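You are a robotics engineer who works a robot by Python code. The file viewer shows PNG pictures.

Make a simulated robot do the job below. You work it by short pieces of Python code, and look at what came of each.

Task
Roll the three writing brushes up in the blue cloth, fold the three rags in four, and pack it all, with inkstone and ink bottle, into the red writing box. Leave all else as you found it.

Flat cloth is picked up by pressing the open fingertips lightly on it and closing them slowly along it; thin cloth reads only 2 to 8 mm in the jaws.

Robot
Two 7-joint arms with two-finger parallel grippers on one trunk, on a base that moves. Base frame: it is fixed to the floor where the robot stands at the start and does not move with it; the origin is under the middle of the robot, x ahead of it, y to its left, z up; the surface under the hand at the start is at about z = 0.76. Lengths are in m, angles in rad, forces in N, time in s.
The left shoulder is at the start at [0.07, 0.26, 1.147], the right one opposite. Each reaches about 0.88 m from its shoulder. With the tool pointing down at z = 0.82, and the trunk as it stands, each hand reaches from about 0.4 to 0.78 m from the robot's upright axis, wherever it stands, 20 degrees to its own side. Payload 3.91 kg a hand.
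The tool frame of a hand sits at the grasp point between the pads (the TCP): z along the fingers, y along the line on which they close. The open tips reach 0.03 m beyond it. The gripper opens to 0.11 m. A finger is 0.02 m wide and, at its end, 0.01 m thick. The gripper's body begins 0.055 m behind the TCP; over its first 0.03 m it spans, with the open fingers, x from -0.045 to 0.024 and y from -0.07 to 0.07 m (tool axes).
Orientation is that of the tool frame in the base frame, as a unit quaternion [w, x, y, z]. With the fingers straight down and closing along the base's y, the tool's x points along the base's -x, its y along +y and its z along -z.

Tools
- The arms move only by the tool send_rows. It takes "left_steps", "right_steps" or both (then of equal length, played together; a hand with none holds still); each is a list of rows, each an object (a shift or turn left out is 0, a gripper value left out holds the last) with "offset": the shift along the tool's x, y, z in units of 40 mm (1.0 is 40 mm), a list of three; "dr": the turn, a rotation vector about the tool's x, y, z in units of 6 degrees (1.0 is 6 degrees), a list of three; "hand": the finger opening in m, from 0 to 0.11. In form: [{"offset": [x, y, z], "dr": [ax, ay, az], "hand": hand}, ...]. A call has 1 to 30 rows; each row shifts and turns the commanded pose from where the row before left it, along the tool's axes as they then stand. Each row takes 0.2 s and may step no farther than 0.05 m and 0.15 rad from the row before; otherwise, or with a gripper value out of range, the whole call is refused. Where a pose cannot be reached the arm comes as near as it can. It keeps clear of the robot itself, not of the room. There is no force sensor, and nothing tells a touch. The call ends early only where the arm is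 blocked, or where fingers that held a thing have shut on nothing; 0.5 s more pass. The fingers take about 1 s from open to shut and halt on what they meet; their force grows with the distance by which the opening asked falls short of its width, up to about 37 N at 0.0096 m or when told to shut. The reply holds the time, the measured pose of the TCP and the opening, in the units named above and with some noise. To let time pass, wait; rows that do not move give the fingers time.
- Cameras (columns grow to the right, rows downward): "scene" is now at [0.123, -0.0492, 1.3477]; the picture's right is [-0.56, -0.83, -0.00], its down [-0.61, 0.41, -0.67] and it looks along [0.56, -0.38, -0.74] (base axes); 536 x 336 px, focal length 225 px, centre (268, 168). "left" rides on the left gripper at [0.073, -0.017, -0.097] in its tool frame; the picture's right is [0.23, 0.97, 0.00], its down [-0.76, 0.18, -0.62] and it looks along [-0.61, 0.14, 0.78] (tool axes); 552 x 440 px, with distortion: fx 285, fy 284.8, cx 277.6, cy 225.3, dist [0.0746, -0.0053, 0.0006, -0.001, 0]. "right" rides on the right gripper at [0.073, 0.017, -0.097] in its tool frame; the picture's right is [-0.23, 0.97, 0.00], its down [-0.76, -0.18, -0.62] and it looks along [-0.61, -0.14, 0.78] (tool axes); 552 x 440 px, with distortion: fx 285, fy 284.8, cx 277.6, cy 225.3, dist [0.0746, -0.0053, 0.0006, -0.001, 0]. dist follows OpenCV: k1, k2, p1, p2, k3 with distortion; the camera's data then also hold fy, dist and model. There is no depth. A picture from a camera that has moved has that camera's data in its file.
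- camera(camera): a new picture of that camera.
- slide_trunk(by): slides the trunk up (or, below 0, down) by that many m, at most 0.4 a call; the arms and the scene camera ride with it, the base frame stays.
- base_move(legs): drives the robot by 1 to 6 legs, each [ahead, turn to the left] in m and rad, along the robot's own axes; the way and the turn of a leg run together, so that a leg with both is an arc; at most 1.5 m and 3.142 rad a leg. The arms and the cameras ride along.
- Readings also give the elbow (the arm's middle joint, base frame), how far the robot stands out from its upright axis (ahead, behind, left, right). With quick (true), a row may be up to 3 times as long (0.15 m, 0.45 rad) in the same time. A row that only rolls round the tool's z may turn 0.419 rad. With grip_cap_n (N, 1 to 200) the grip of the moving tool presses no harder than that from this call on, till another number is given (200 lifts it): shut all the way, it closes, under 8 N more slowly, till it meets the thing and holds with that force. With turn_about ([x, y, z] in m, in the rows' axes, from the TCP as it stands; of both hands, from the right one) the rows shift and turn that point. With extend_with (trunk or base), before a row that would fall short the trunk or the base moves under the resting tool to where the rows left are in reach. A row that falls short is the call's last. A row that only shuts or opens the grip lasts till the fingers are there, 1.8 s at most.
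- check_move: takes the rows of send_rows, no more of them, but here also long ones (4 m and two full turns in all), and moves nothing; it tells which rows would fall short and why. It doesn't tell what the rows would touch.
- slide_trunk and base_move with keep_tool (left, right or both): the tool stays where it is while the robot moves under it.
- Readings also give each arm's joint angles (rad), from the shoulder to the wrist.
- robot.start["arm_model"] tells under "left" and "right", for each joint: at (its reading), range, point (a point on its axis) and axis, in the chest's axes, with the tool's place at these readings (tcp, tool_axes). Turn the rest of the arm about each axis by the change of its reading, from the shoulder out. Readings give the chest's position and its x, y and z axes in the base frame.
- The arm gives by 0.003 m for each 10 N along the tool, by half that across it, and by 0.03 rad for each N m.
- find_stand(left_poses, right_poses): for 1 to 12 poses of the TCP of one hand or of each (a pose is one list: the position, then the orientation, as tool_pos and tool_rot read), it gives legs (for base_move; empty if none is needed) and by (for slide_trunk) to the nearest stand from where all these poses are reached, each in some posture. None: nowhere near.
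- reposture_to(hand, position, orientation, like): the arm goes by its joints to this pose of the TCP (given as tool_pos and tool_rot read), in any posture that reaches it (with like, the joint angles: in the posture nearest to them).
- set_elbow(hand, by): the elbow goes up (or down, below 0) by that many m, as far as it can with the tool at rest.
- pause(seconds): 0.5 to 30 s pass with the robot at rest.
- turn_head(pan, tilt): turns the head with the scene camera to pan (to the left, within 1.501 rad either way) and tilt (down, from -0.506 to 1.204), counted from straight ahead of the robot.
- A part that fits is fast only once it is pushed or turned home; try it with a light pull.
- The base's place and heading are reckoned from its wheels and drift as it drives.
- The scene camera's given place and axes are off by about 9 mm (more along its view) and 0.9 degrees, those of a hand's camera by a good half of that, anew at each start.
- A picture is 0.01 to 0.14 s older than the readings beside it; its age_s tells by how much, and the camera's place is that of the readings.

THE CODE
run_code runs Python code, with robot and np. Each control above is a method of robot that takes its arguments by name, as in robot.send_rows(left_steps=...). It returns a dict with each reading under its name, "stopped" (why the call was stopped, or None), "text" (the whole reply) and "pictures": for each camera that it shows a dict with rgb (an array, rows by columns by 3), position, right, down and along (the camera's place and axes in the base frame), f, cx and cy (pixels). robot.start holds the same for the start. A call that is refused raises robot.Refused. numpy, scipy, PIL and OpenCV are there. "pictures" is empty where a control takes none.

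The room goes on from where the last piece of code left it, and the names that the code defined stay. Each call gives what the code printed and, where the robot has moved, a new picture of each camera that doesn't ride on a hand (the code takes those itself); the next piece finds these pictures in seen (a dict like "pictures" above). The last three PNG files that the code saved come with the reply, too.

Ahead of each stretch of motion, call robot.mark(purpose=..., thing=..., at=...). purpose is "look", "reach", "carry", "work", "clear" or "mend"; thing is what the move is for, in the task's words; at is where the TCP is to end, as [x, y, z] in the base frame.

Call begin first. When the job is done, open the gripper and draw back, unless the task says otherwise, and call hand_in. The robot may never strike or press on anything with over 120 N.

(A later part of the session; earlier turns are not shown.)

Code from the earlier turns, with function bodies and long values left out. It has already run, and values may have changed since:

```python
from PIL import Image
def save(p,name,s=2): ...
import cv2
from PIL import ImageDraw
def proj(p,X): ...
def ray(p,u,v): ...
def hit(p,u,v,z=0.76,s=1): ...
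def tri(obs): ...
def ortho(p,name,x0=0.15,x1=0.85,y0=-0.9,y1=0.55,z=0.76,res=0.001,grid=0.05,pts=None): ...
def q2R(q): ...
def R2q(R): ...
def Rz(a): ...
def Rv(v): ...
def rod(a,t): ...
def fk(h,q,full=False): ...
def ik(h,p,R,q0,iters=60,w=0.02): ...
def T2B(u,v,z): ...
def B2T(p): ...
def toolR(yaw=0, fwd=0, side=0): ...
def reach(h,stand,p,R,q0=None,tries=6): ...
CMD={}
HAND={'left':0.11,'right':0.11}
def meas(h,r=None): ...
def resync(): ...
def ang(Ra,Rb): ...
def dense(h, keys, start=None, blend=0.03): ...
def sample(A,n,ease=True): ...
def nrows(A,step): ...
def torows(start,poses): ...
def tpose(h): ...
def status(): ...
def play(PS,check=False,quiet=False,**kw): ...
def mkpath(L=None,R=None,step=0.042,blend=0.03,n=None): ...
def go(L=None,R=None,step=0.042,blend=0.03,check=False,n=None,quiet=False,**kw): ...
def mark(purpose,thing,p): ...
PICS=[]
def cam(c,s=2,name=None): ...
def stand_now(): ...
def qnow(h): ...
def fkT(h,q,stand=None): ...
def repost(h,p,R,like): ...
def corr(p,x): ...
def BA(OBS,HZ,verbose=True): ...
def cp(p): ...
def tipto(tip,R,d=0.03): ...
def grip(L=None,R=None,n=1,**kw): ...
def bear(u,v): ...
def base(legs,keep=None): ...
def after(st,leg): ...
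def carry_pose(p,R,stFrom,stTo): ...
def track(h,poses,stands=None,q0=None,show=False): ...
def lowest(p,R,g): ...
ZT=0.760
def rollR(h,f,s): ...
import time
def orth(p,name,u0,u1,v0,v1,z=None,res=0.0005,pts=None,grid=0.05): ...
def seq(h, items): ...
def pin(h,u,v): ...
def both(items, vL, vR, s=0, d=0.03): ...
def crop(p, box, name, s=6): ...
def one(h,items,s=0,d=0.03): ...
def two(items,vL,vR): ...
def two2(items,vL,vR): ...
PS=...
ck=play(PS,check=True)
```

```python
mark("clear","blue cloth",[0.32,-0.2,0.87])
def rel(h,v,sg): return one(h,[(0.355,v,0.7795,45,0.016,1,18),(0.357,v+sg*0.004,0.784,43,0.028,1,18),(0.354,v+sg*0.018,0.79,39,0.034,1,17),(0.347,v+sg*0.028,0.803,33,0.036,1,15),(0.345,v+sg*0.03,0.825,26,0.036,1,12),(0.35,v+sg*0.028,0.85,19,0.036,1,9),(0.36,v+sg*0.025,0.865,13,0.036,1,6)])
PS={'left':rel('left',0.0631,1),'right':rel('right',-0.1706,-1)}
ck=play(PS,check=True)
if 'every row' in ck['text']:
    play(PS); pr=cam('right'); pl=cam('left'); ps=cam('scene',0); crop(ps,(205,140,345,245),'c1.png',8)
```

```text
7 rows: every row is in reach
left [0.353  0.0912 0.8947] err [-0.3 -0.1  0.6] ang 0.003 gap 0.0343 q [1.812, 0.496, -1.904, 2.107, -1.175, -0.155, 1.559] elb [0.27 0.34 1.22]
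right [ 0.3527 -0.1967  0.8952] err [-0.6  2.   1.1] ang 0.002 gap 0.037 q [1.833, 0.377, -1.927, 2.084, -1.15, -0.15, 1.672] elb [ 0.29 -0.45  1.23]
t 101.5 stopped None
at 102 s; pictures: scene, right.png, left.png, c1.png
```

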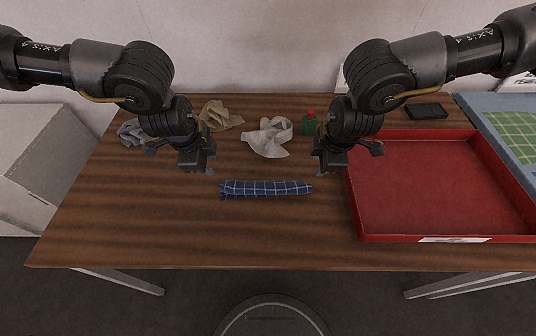

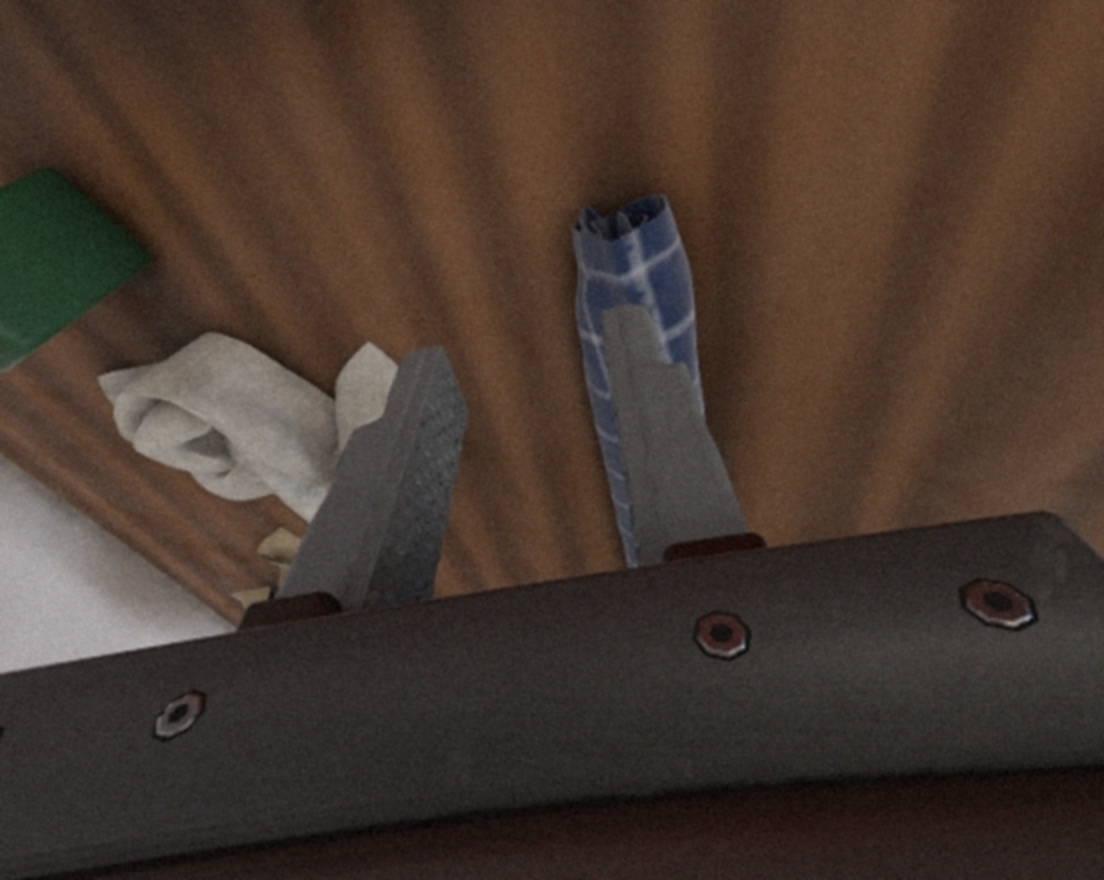

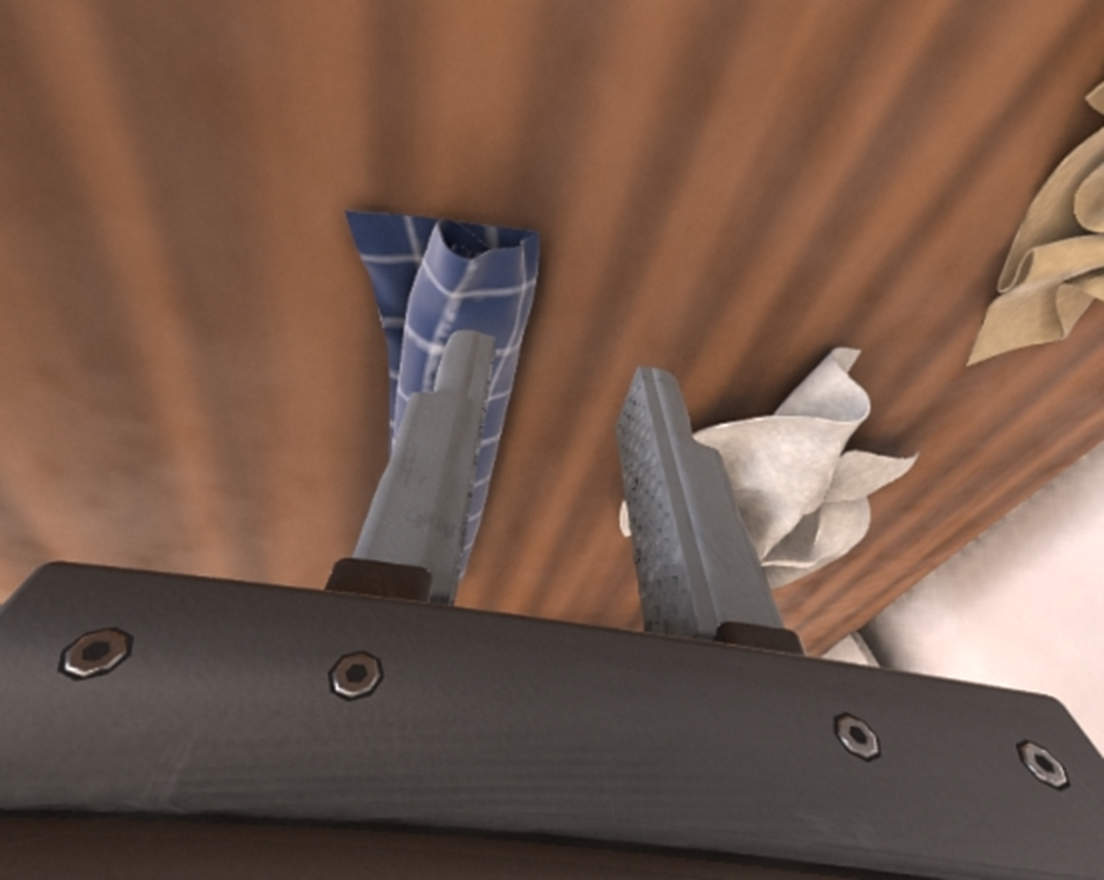

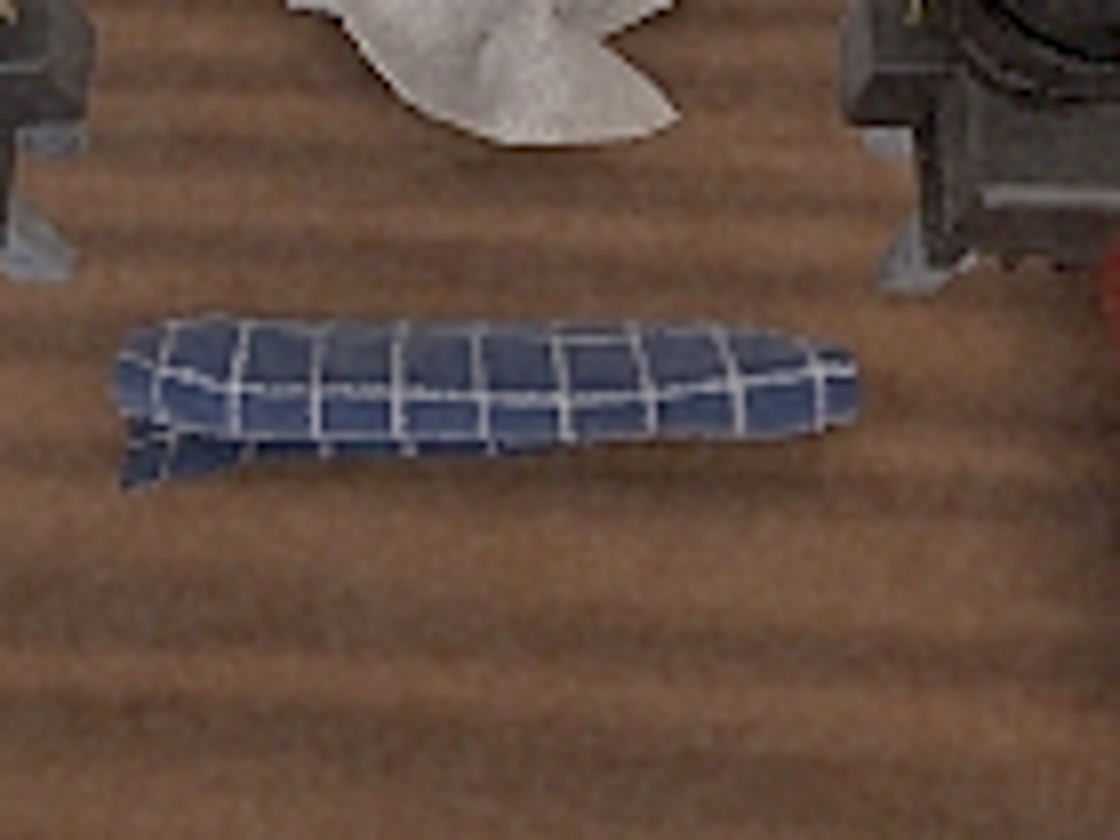

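```python
for i,p in enumerate(PICS): print(i,p['cam'],p['t'],np.round(p['position'],2),np.round(p['along'],2))
def view(p,X,rad=0.13,size=600,gam=0.75):
    # virtual camera aimed at X, with +u (or up) toward the top
    c=cp(p); o=c['position']; a=np.array(X,float)-o; dist=np.linalg.norm(a); a/=dist
    rgt=np.cross(a,[0,0,1.]) if abs(a[2])<0.75 else np.cross(a,[1.,0,0])
    rgt/=np.linalg.norm(rgt); dn=np.cross(a,rgt); f=size/2*dist/rad
    xs=(np.arange(size)-(size-1)/2)/f; XX,YY=np.meshgrid(xs,xs)
    uv=proj(c,o+a+XX[...,None]*rgt+YY[...,None]*dn).astype(np.float32)
    im=cv2.remap(p['rgb'],uv[...,0],uv[...,1],cv2.INTER_CUBIC)
    im=((im/255.)**gam*255).astype(np.uint8)
    return im,dict(position=o,right=rgt,down=dn,along=a,f=f,cx=(size-1)/2,cy=(size-1)/2,id=p['id'])
VIEWS={}
def sheet(ids,X,name,rad=0.13,size=520,cols=3,pts=None):
    ims=[]; 
    for k,i in enumerate(ids):
        im,vc=view(PICS[i],X,rad,size); I=Image.fromarray(im); D=ImageDraw.Draw(I); D.text((4,4),'%d %s'%(i,PICS[i]['cam']),fill=(255,255,0))
        if pts is not None:
            for nm,q in pts.items():
                x,y=proj(vc,q); D.ellipse([x-4,y-4,x+4,y+4],outline=(0,255,0)); D.text((x+6,y-6),nm,fill=(0,255,0))
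        ims.append((I,vc))
    rows=(len(ids)+cols-1)//cols; S=Image.new('RGB',(size*min(cols,len(ids)),size*rows))
    for k,(I,vc) in enumerate(ims): S.paste(I,((k%cols)*size,(k//cols)*size))
    S.save(name); VIEWS[name]=([vc for I,vc in ims],size,cols)
def pk(name,x,y):
    vcs,size,cols=VIEWS[name]; k=int(y//size)*cols+int(x//size); return (vcs[k],x%size,y%size,1)
def shit(name,x,y,z): v=pk(name,x,y); return hit(v[0],v[1],v[2],z)
def stri(name,*xy): 
    X,e=tri([pk(name,x,y) for x,y in xy]); return np.round(X,4),[float(k) for k in e]
```

```text
0 scene 0 [ 0.13 -0.03  1.35] [ 0.62 -0.27 -0.74]
1 left 0 [ 0.25 -0.03  1.14] [ 0.57  0.25 -0.78]
2 right 0 [ 0.42 -0.39  1.12] [ 0.62 -0.03 -0.78]
3 scene 0 [0.11 0.04 1.33] [ 0.39  0.23 -0.89]
4 right 7.3 [ 0.57 -0.47  1.1 ] [ 0.15  0.39 -0.91]
5 left 9.4 [0.41 0.06 0.97] [ 0.61  0.15 -0.78]
6 right 9.4 [ 0.68 -0.48  0.99] [ 0.14  0.3  -0.94]
7 scene 9.4 [0.11 0.04 1.33] [ 0.39  0.23 -0.89]
8 left 10.8 [0.41 0.06 0.89] [ 0.6   0.15 -0.78]
9 right 10.8 [ 0.7  -0.49  0.9 ] [ 0.11  0.47 -0.88]
10 left 16.5 [0.45 0.15 1.02] [-0.14  0.6  -0.78]
11 right 16.5 [ 0.38 -0.11  0.92] [ 0.14  0.46 -0.88]
12 scene 16.5 [0.11 0.04 1.33] [ 0.39  0.23 -0.89]
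13 left 21.7 [ 0.38 -0.12  0.91] [-0.14  0.61 -0.78]
14 right 21.7 [ 0.56 -0.5   1.08] [ 0.21  0.14 -0.97]
15 scene 21.7 [0.11 0.04 1.33] [ 0.39  0.23 -0.89]
16 left 25.0 [0.44 0.05 1.03] [-0.46  0.42 -0.78]
17 scene 25.0 [0.11 0.04 1.33] [ 0.39  0.23 -0.89]
18 right 26.6 [ 0.55 -0.5   1.08] [ 0.21  0.14 -0.97]
19 right 31.1 [ 0.68 -0.64  0.99] [ 0.29  0.31 -0.91]
20 right 32.7 [ 0.73 -0.68  0.9 ] [ 0.33  0.42 -0.84]
21 right 34.1 [ 0.73 -0.68  0.9 ] [ 0.32  0.42 -0.85]
22 right 38.9 [0.58 0.07 1.03] [-0.02  0.44 -0.9 ]
23 left 38.9 [0.52 0.49 1.03] [-0.   -0.63 -0.78]
24 scene 38.9 [0.18 0.09 1.33] [ 0.34  0.3  -0.89]
25 scene 43.4 [-0.   -0.08  1.34] [ 0.58  0.01 -0.81]
26 right 43.4 [ 0.34 -0.21  1.03] [ 0.14  0.42 -0.9 ]
27 left 43.4 [0.44 0.2  1.03] [-0.22 -0.58 -0.78]
28 right 45.1 [ 0.35 -0.09  0.93] [ 0.14  0.42 -0.9 ]
29 left 45.1 [0.41 0.25 0.99] [ 0.15 -0.67 -0.72]
30 right 48.3 [ 0.41 -0.24  0.92] [ 0.14  0.61 -0.78]
31 left 48.3 [0.41 0.09 0.92] [ 0.14 -0.61 -0.78]
32 scene 48.3 [-0.   -0.08  1.34] [ 0.58  0.01 -0.81]
33 right 51.2 [ 0.39 -0.24  0.89] [ 0.14  0.61 -0.78]
34 left 51.2 [0.39 0.09 0.89] [ 0.15 -0.61 -0.78]
35 right 53.6 [ 0.27 -0.27  0.84] [ 0.49  0.82 -0.29]
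36 left 53.6 [0.27 0.12 0.84] [ 0.49 -0.82 -0.29]
37 scene 53.6 [-0.   -0.08  1.34] [ 0.58  0.01 -0.81]
38 right 55.5 [ 0.23 -0.27  0.84] [ 0.47  0.82 -0.33]
39 left 55.5 [0.23 0.12 0.84] [ 0.47 -0.82 -0.33]
40 scene 55.5 [-0.   -0.08  1.34] [ 0.58  0.01 -0.81]
41 right 57.7 [ 0.22 -0.27  0.91] [ 0.23  0.82 -0.52]
42 left 57.7 [0.22 0.12 0.91] [ 0.23 -0.82 -0.52]
43 scene 57.7 [-0.   -0.08  1.34] [ 0.58  0.01 -0.81]
44 right 61.2 [ 0.18 -0.23  0.89] [ 0.18  0.61 -0.77]
45 left 61.2 [0.18 0.09 0.89] [ 0.18 -0.61 -0.77]
46 scene 61.2 [-0.   -0.08  1.33] [ 0.58  0.01 -0.81]
47 right 64.3 [ 0.42 -0.26  0.89] [-0.18  0.79 -0.59]
48 left 64.3 [0.42 0.12 0.89] [-0.17 -0.79 -0.59]
49 scene 64.3 [-0.01 -0.08  1.34] [ 0.58  0.01 -0.81]
50 right 65.6 [ 0.46 -0.26  0.87] [-0.18  0.79 -0.59]
51 left 65.6 [0.47 0.12 0.87] [-0.17 -0.79 -0.59]
52 scene 65.6 [-0.   -0.08  1.34] [ 0.58  0.01 -0.81]
53 right 68.6 [ 0.34 -0.24  0.92] [ 0.06  0.79 -0.61]
54 left 68.6 [0.34 0.09 0.92] [ 0.05 -0.79 -0.61]
55 scene 68.6 [-0.   -0.08  1.34] [ 0.58  0.01 -0.81]
56 right 78.2 [ 0.33 -0.23  0.87] [ 0.14  0.76 -0.64]
57 left 78.2 [0.32 0.08 0.87] [ 0.14 -0.76 -0.64]
58 scene 78.2 [-0.   -0.08  1.34] [ 0.58  0.01 -0.81]
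59 right 82.3 [ 0.27 -0.25  0.94] [ 0.34  0.77 -0.55]
60 left 82.3 [0.27 0.07 0.94] [ 0.33 -0.77 -0.55]
61 scene 82.3 [-0.   -0.08  1.34] [ 0.58  0.01 -0.81]
62 right 84.1 [ 0.32 -0.27  0.93] [ 0.14  0.61 -0.78]
63 left 84.1 [0.32 0.12 0.93] [ 0.14 -0.61 -0.78]
64 scene 84.1 [-0.   -0.08  1.34] [ 0.58  0.01 -0.81]
65 right 93.0 [ 0.33 -0.27  0.89] [ 0.14  0.61 -0.78]
66 left 93.0 [0.33 0.12 0.89] [ 0.15 -0.61 -0.78]
67 scene 93.0 [-0.   -0.08  1.34] [ 0.58  0.01 -0.81]
68 right 96.4 [ 0.22 -0.28  0.94] [ 0.41  0.66 -0.63]
69 left 96.4 [0.22 0.13 0.94] [ 0.41 -0.66 -0.63]
70 scene 96.4 [-0.   -0.08  1.34] [ 0.58  0.01 -0.81]
71 right 99.6 [ 0.27 -0.28  0.83] [ 0.5   0.82 -0.28]
72 left 99.6 [0.27 0.17 0.83] [ 0.5  -0.82 -0.28]
73 scene 99.6 [-0.   -0.08  1.34] [ 0.58  0.01 -0.81]
74 right 101.5 [ 0.32 -0.28  0.98] [ 0.3   0.69 -0.66]
75 left 101.5 [0.32 0.17 0.98] [ 0.3  -0.68 -0.66]
76 scene 101.5 [-0.   -0.08  1.34] [ 0.58  0.01 -0.81]
at 102 s; pictures: none, as the robot has not moved
```

```python
def camavg(c,n=6,s=0,name=None):
    p=cam(c,0); acc=p['rgb'].astype(float)
    for i in range(n-1): acc+=robot.camera(camera=c)['pictures'][c]['rgb']
    p['rgb']=(acc/n).round().astype(np.uint8)
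    if s: save(p,name or c+'.png',s)
    return p
t0=time.time(); ps=camavg('scene',8); print(time.time()-t0,ps['id'])
sheet([1,5,24,26,31,74,75,2,ps['id']],[0.57,-0.05,0.775],'w.png')
sheet([1,22,29,12,75,ps['id']],[0.67,0.13,0.775],'t.png',rad=0.14)
sheet([23,10,24,17,0,ps['id']],[0.61,0.41,0.775],'g.png')
```

```text
2.697998046875 77
at 102 s; pictures: w.png, t.png, g.png
```

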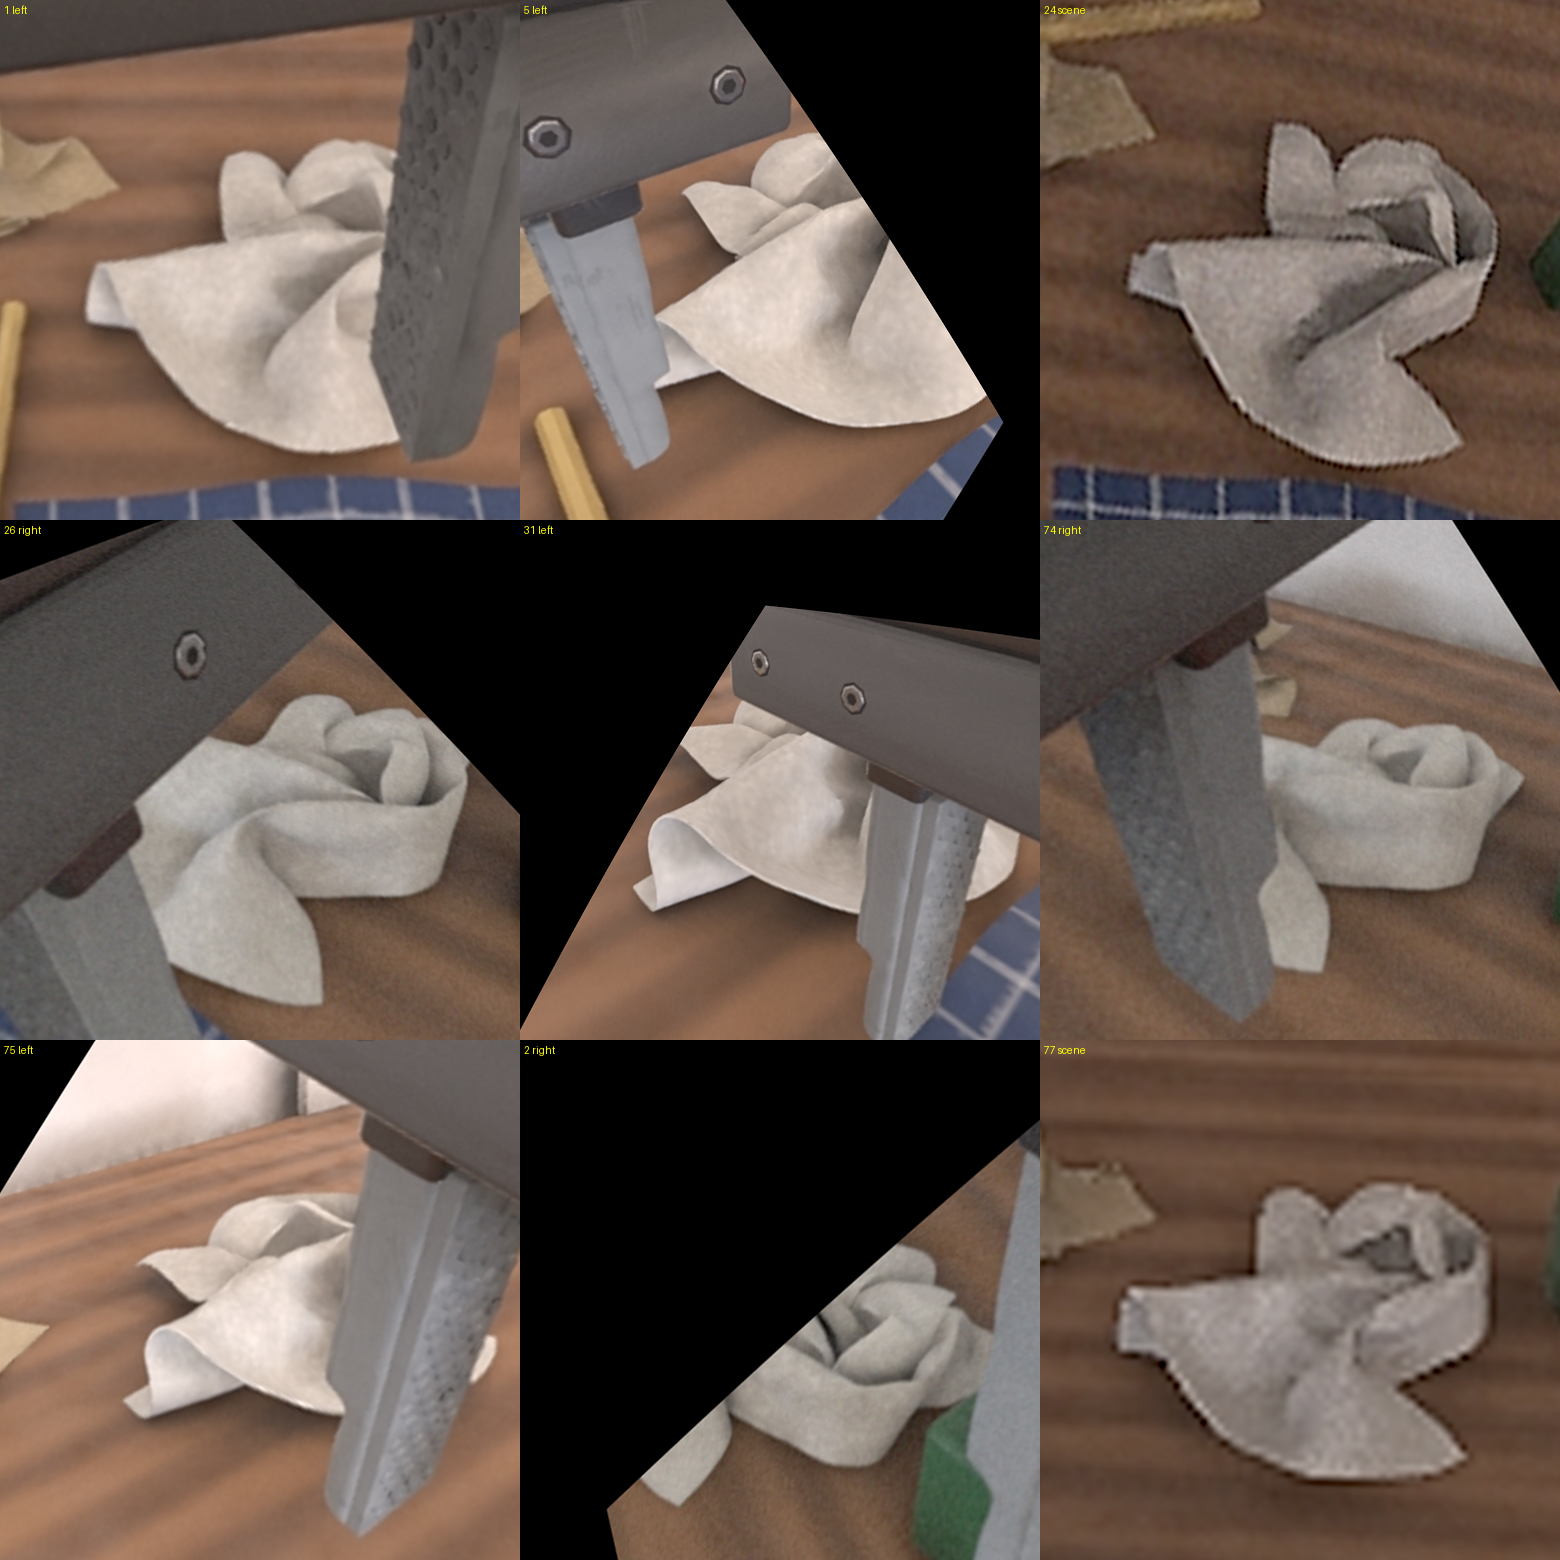

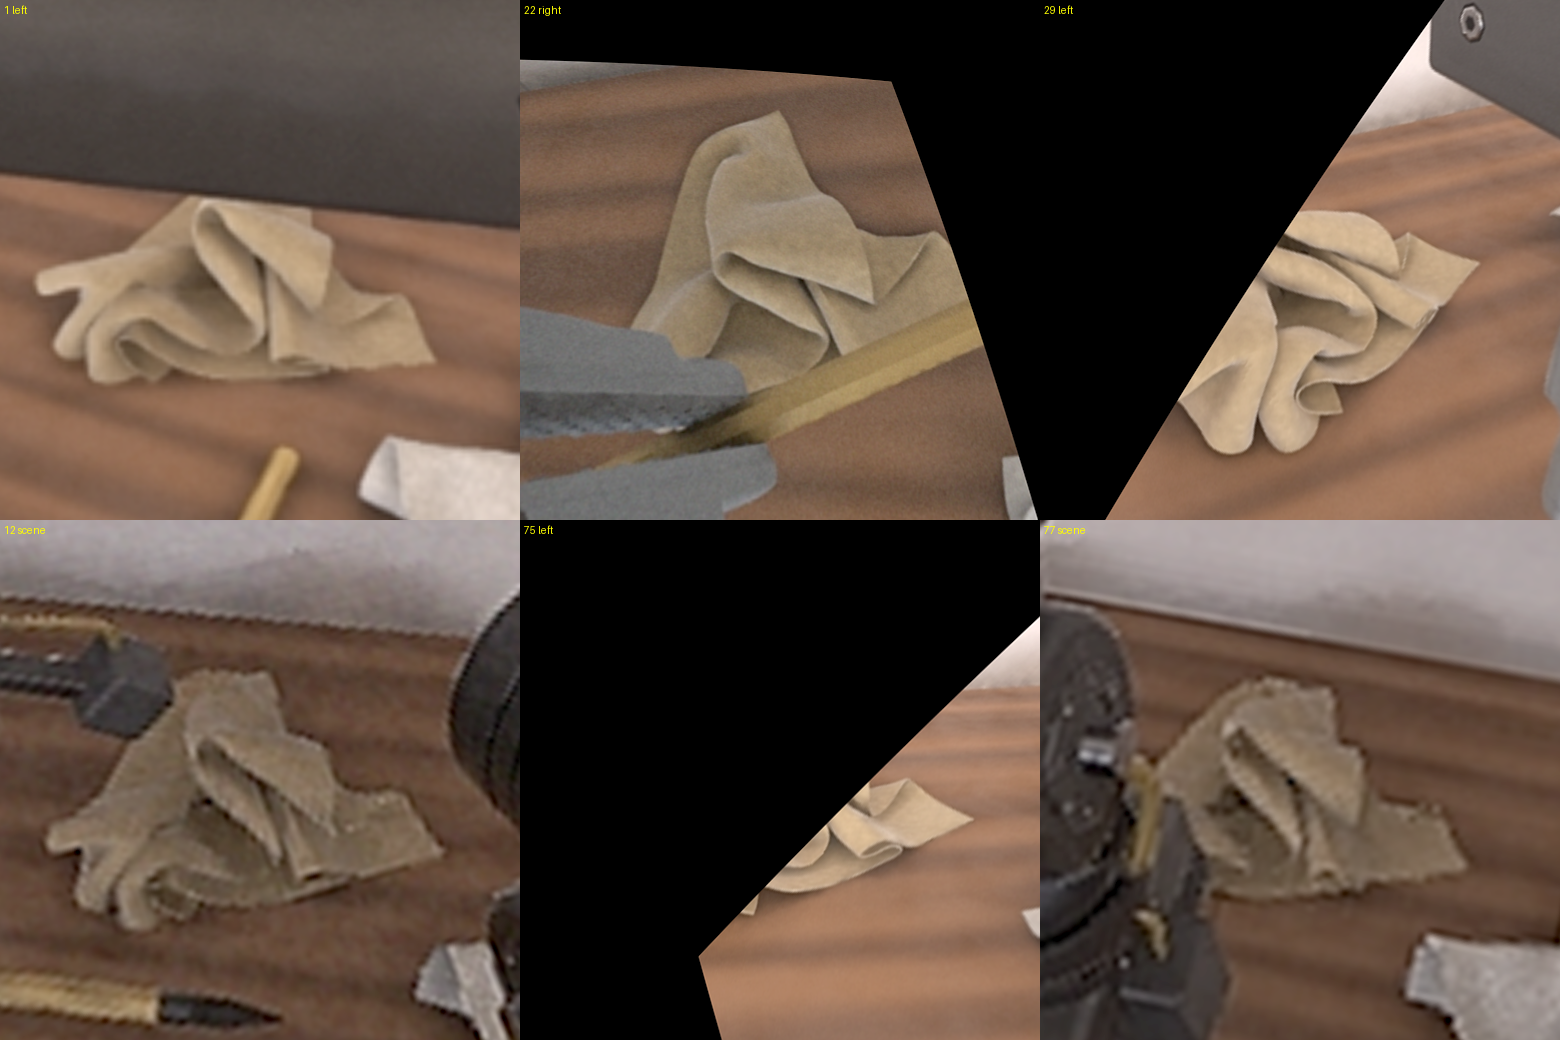

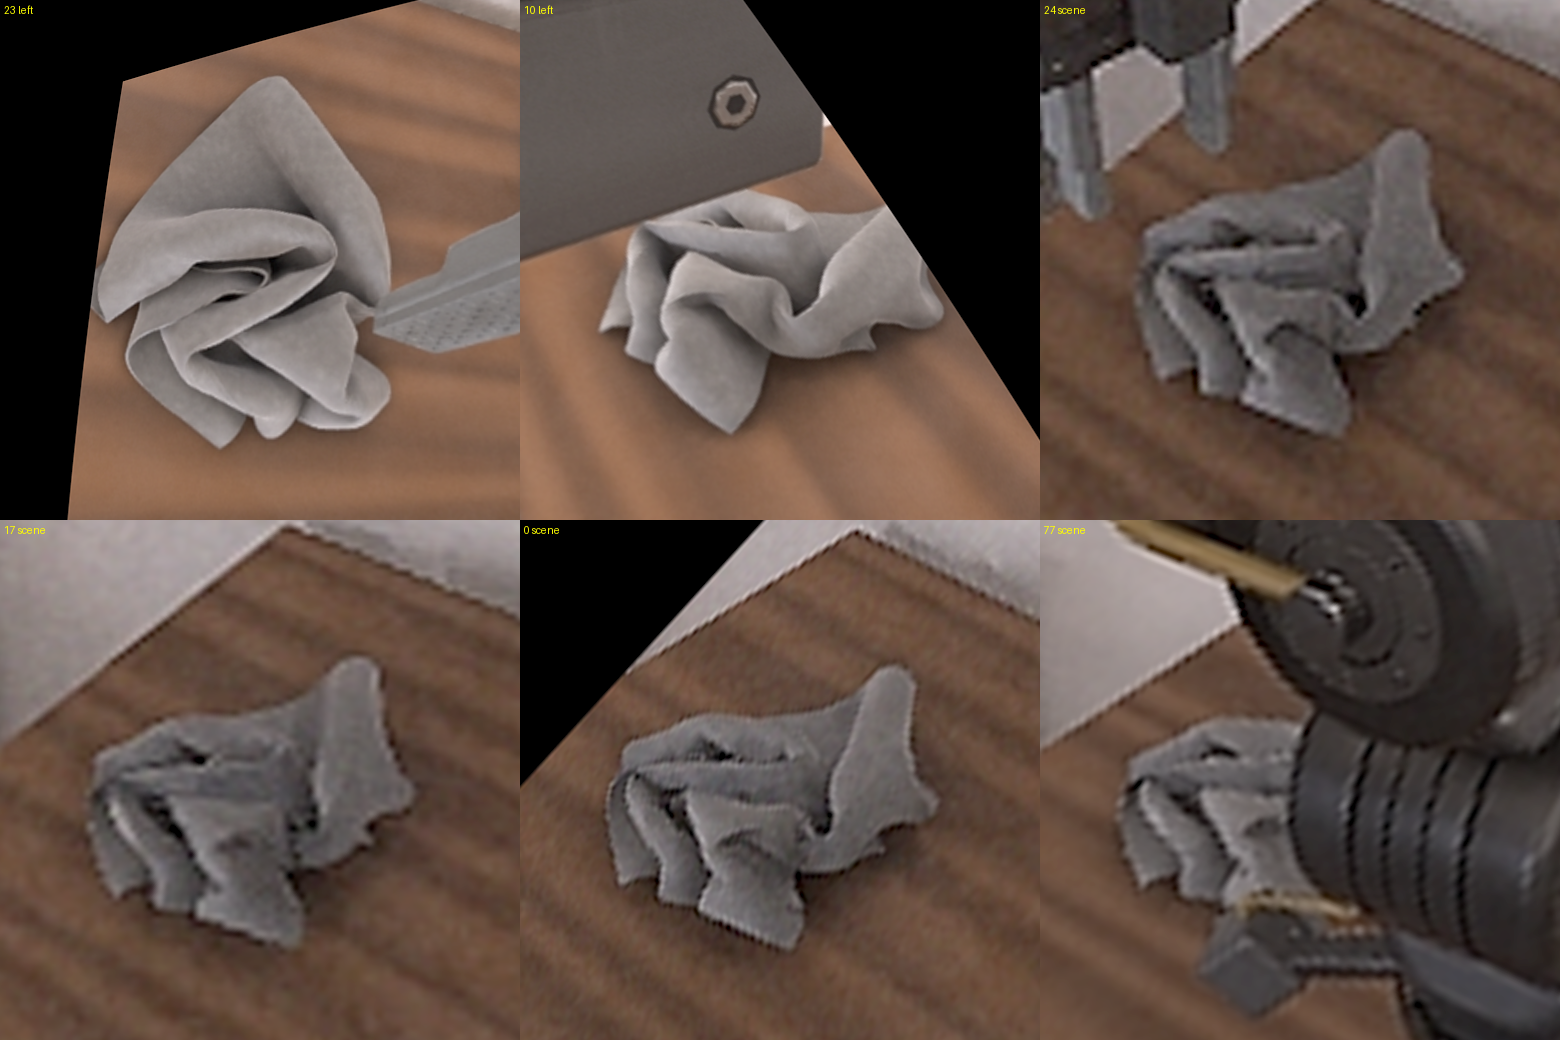

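```python
print('W1',stri('w.png',(1462,443),(322,1003),(1324,971),(1467,1458)))
print('W2',stri('w.png',(633,888),(124,1402)),'fold',stri('w.png',(655,910),(147,1418),(656,387),(88,322)),'arch',stri('w.png',(665,815),(165,1328),(100,263)))
print('W3',stri('w.png',(683,186),(138,1263),(1275,124)))
mark("reach","white rag",[0.49,-0.125,0.85])
rr=base([[0.09,0]])
```

```text
W1 (array([ 0.4865, -0.1345,  0.7589]), [0.0018, 0.0003, 0.0008, 0.0026])
W2 (array([0.5682, 0.0339, 0.7554]), [0.0006, 0.0006]) fold (array([0.5471, 0.0338, 0.7593]), [0.0012, 0.0014, 0.0041, 0.002]) arch (array([0.5463, 0.0246, 0.8016]), [0.0008, 0.0014, 0.0007])
W3 (array([ 0.6636, -0.04  ,  0.7644]), [0.0022, 0.0013, 0.001])
left [0.4421 0.0924 0.8954] err [0. 0. 0.] ang 0.0 gap 0.0343 q [1.812, 0.496, -1.902, 2.107, -1.175, -0.154, 1.557] elb [0.36 0.34 1.22]
right [ 0.4424 -0.1952  0.8957] err [0. 0. 0.] ang 0.0 gap 0.037 q [1.833, 0.377, -1.927, 2.082, -1.148, -0.15, 1.672] elb [ 0.38 -0.44  1.23]
t 103.3 stopped None
stand [-0.046 -0.077  0.692  1.147] [-0.054, -0.0691, -0.163] [0.53, 0.28, 0.49, 0.44]
at 103 s; pictures: scene
```

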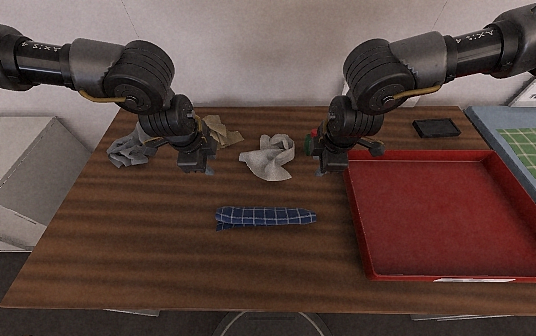

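```python
go(L=[([0.555,0.045,0.86],toolR(270,0,-10),0.035)],R=[([0.487,-0.125,0.84],toolR(113),0.035)])
pr=camavg('right',3,2); pl=camavg('left',3,2)
```

```text
left [0.5565 0.0448 0.8577] err [ 1.5 -0.2 -2.3] ang 0.005 gap 0.0343 q [1.682, 0.257, -1.918, 1.328, -1.126, 0.267, 1.1] elb [0.39 0.26 1.18]
right [ 0.4885 -0.1262  0.8388] err [ 1.5 -1.2 -1.2] ang 0.002 gap 0.037 q [1.726, 0.07, -2.009, 1.518, -1.154, 0.176, 1.063] elb [ 0.41 -0.33  1.19]
t 105.6 stopped None
at 106 s; pictures: scene, right.png, left.png
```

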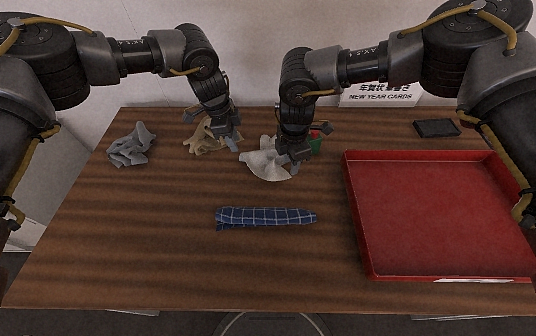

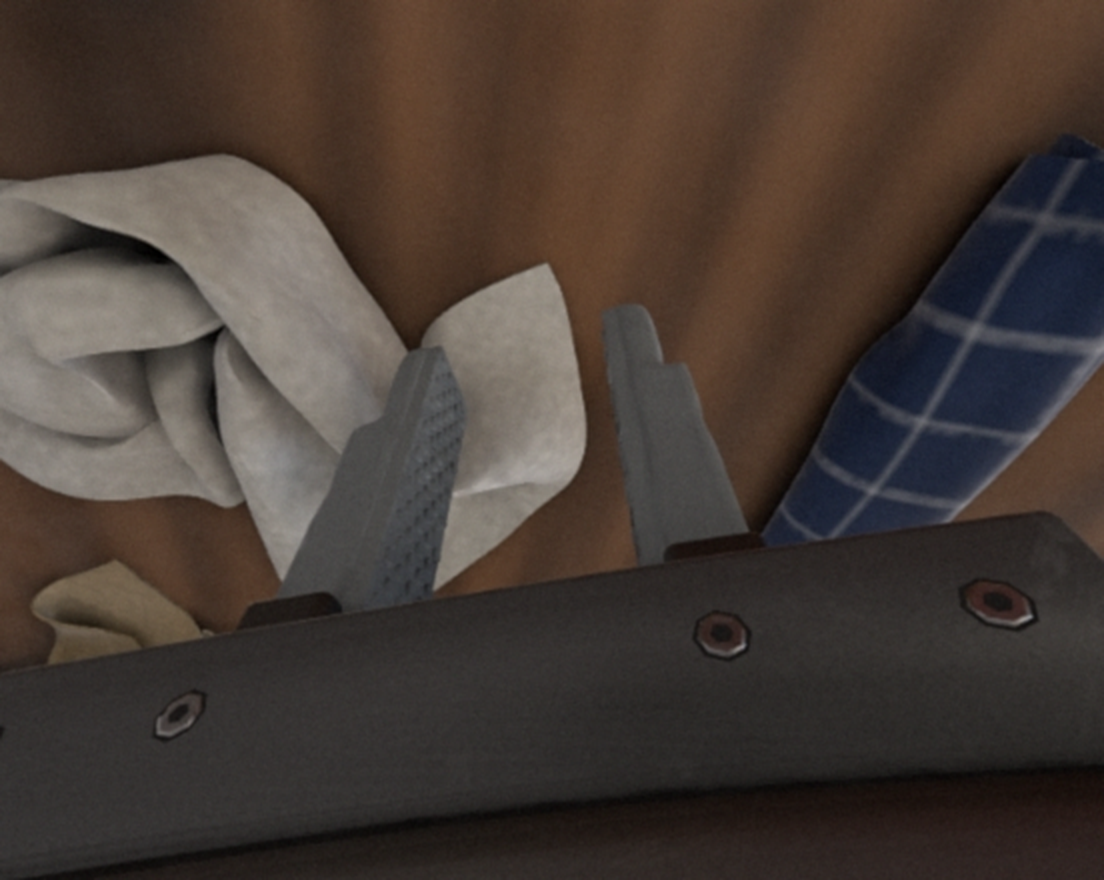

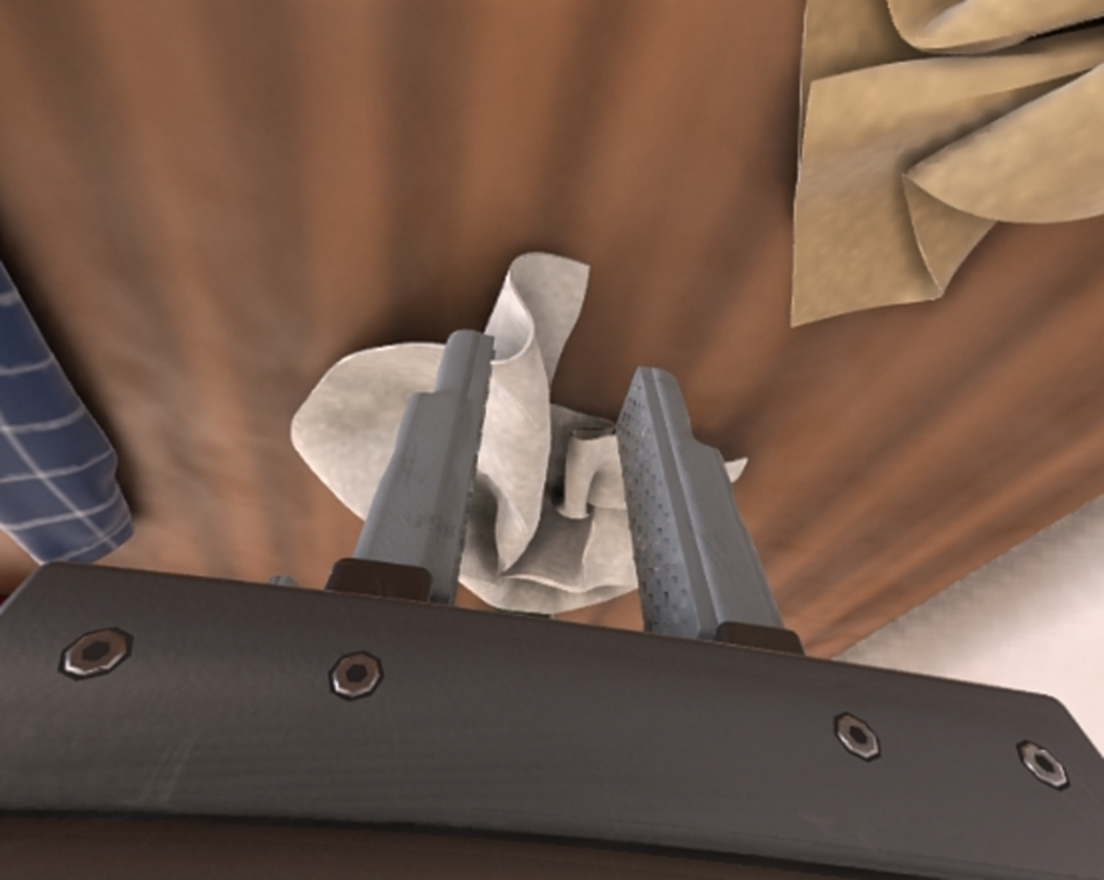

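```python
def H(p,*xy,z=0.7615): return [np.round(hit(cp(p),x,y,z,2)[:2],4).tolist() for x,y in xy]
print('W1',H(pr,(548,264),(572,340),(584,420),(490,285),(440,318)))
print('W2',H(pl,(590,266),(530,252),(578,320),(556,365)),'arch',H(pl,(534,330),(550,430),z=0.795))
print('T1',H(pl,(791,327),(797,200),(940,297)))
orth(pl,'o1.png',0.48,0.68,-0.08,0.12,res=0.00025,grid=0.02); orth(pr,'o2.png',0.42,0.62,-0.2,0.0,res=0.00025,grid=0.02);
```

```text
W1 [[0.4859, -0.1352], [0.4741, -0.1121], [0.4636, -0.0816], [0.5021, -0.1258], [0.5165, -0.1124]]
W2 [[0.5664, 0.0367], [0.5461, 0.0367], [0.5679, 0.015], [0.5648, -0.0076]] arch [[0.5506, 0.0319], [0.5644, -0.0092]]
T1 [[0.6421, 0.0305], [0.6199, 0.0715], [0.6819, 0.0524]]
at 106 s; pictures: o1.png, o2.png
```

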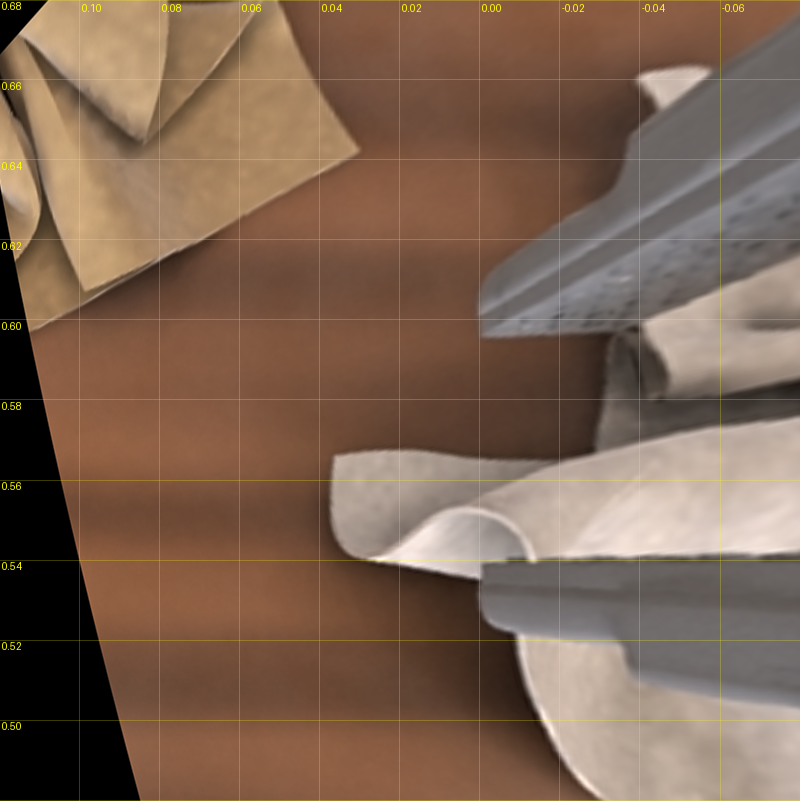

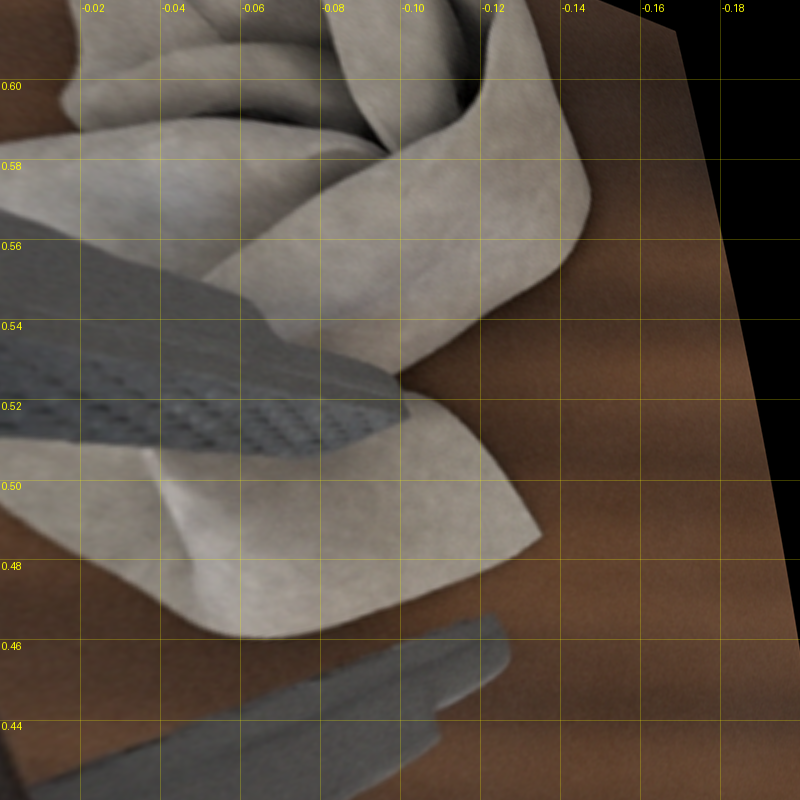

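```python
def edgeR(e,n,lean=3,tilt=0):
    # tool x points along -e ; outer finger (on the -n side) lower by lean deg ; tilt>0: fingers point along +e
    e=np.array([e[0],e[1],0.]); e/=np.linalg.norm(e); z=np.array([0,0,-1.]); x=-e; y=np.cross(z,x); R=np.array([x,y,z]).T
    n3=y*np.sign(y[:2]@np.array(n[:2]))
    R=Rv(np.cross(z,e)*np.radians(tilt))@R
    return Rv(np.cross(z,n3)*np.radians(lean))@R,e,n3
def pinch_items(c,e,n,along=0.012,depth=0.02,op=0.032,z=ZT-0.0005,lean=3,tilt=0,off=(0,0),nclose=5):
    R,e3,n3=edgeR(e,n,lean,tilt); z=z+0.008*abs(np.sin(np.radians(tilt)))
    t0=np.array([c[0],c[1],z])+e3*along+n3*(depth-op/2); t1=t0+n3*(op/2-0.002); o=np.array([off[0],off[1],0])
    pre=(tipto(t0+o+[0,0,0.035],R),R,op)
    it=[(tipto(t0+o+[0,0,0.012],R),R,op,1),(tipto(t0+[0,0,0.004],R),R,op,1),(tipto(t0,R),R,op,1),(tipto(t1,R),R,0.003,nclose),(None,None,0.0,1)]
    return pre,it
def run_pinch(spec,via=None,check=False,step=0.04):
    keys={h:(list(via[h]) if via and h in via else [])+[spec[h][0]] for h in spec}
    PS=mkpath(keys.get('left'),keys.get('right'),step=step)
    sv=dict(CMD); sh=dict(HAND)
    for h in spec:
        CMD[h]=PS[h][-1][:2]; HAND[h]=PS[h][-1][2]; PS[h]=PS[h]+seq(h,spec[h][1])
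    CMD.update(sv); HAND.update(sh)
    ck=play(PS,check=True)
    if not check and 'every row' in ck['text']: play(PS); return True
    return False
spec={'right':pinch_items((0.486,-0.135),(-0.455,0.89),(0.89,0.455)),'left':pinch_items((0.5664,0.0367),(-1,0),(0,-1),along=0.006,off=(0.008,0))}
mark("reach","white rag",spec['right'][1][-2][0])
if run_pinch(spec): pr=cam('right'); pl=cam('left')
```

```text
23 rows: every row is in reach
left [0.561  0.0198 0.7913] err [ 0.6 -0.5  1.8] ang 0.007 gap 0.0059 q [1.674, 0.042, -2.231, 1.19, -0.929, 0.347, -0.358] elb [0.4  0.18 1.16]
right [ 0.4956 -0.1174  0.7915] err [ 0.5 -0.6  2. ] ang 0.009 gap 0.0023 q [1.646, 0.051, -2.061, 1.47, -1.058, 0.08, 0.967] elb [ 0.41 -0.32  1.16]
t 115.5 stopped None
at 116 s; pictures: scene, right.png, left.png
```

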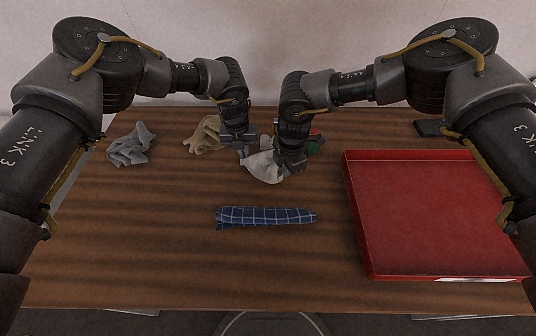

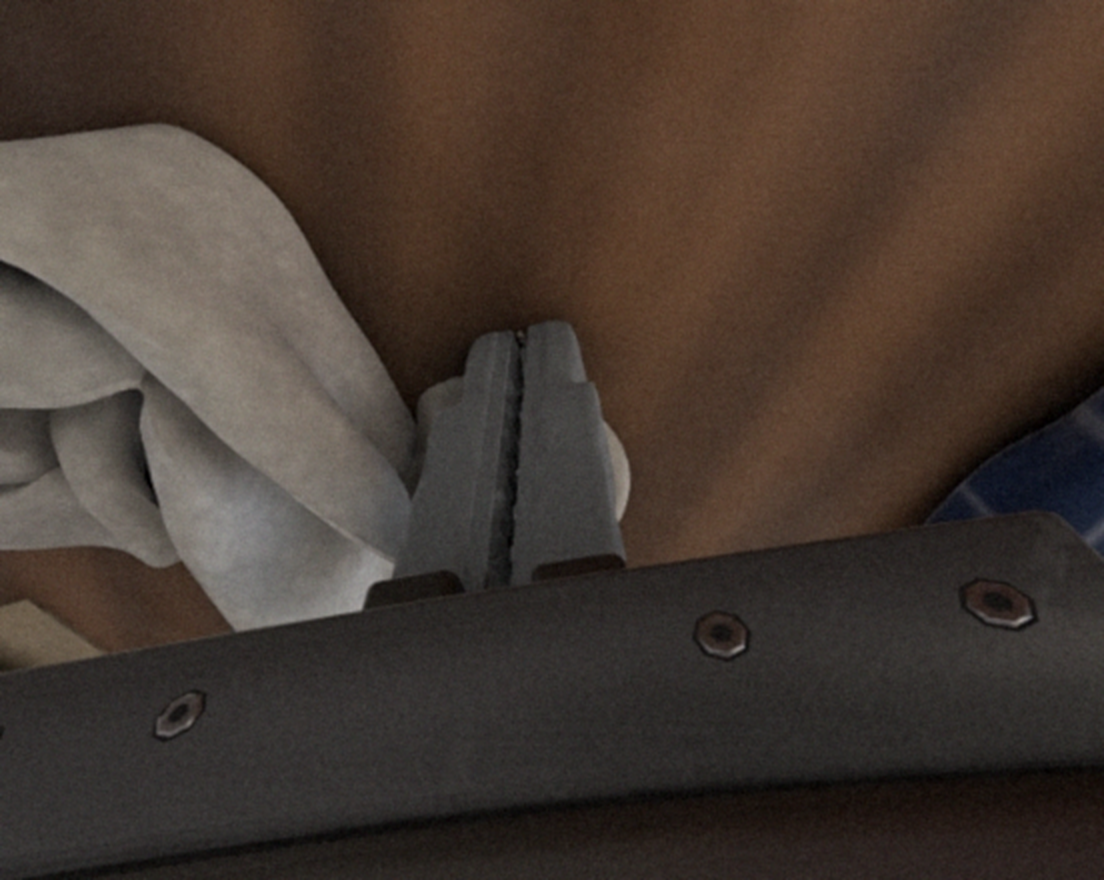

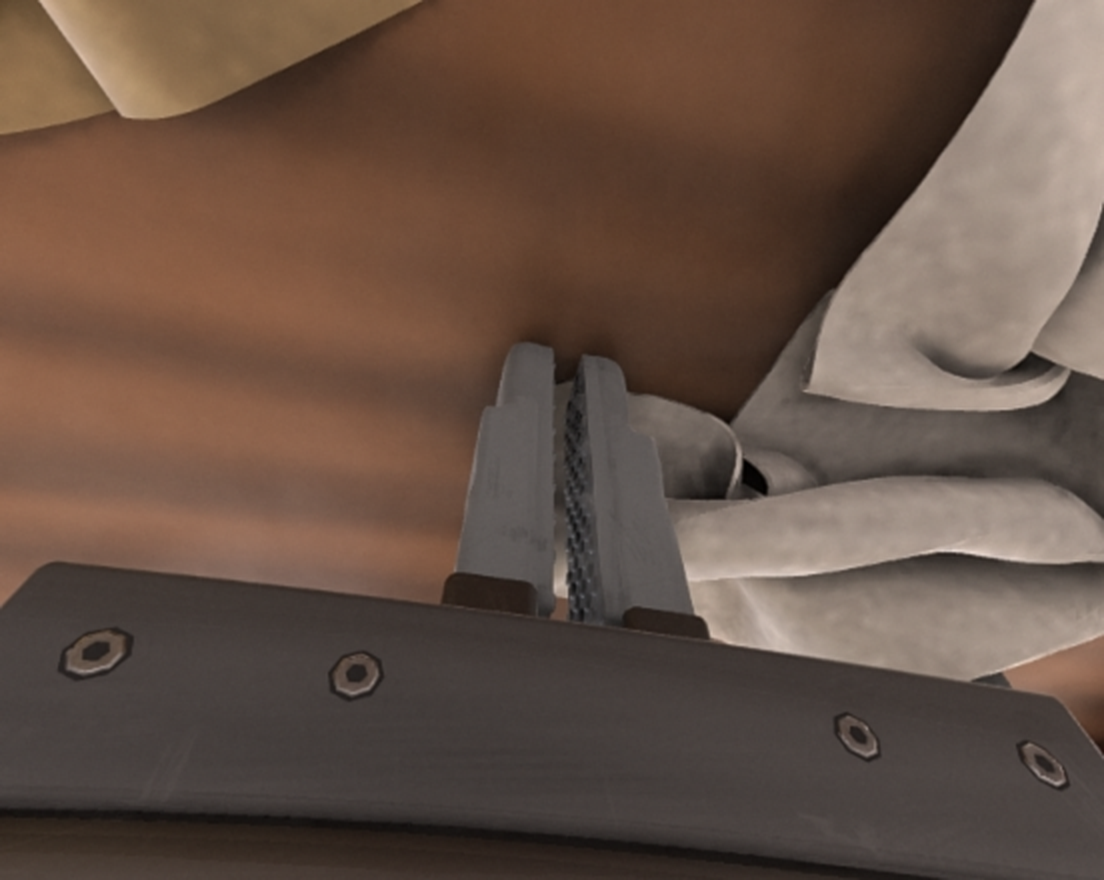

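```python
def tipnow(h): return CMD[h][0]+0.03*CMD[h][1][:,2]
def K(tip,R,g=None): return (tipto(tip,R),R,g)
vc=-0.025
Lk=[K([0.555,0.025,0.82],toolR(195,3)),K([0.50,0.06,0.96],toolR(240,18,-4)),K([0.45,vc+0.105,1.075],rollR('left',30,8))]
Rk=[K([0.495,-0.118,0.82],toolR(113,3)),K([0.475,-0.125,0.96],toolR(100,18,4)),K([0.45,vc-0.105,1.075],rollR('right',30,8))]
PS=mkpath(Lk,Rk,step=0.036); ck=play(PS,check=True)
if 'every row' in ck['text']:
    mark("work","white rag",Rk[-1][0]); play(PS); pr=cam('right'); pl=cam('left'); ps=camavg('scene',3,3)
```

```text
16 rows: every row is in reach
left [0.4361 0.0847 1.0998] err [ 1.   0.5 -0.9] ang 0.006 gap 0.0 q [2.327, 0.52, -1.829, 2.279, -1.19, 0.042, 1.731] elb [0.28 0.35 1.38]
right [ 0.4361 -0.1352  1.0996] err [ 1.  -1.  -1.1] ang 0.005 gap 0.002 q [2.321, 0.25, -1.798, 2.162, -1.183, 0.047, 1.916] elb [ 0.31 -0.4   1.4 ]
t 120.0 stopped None
at 121 s; pictures: scene, right.png, left.png, scene.png
```

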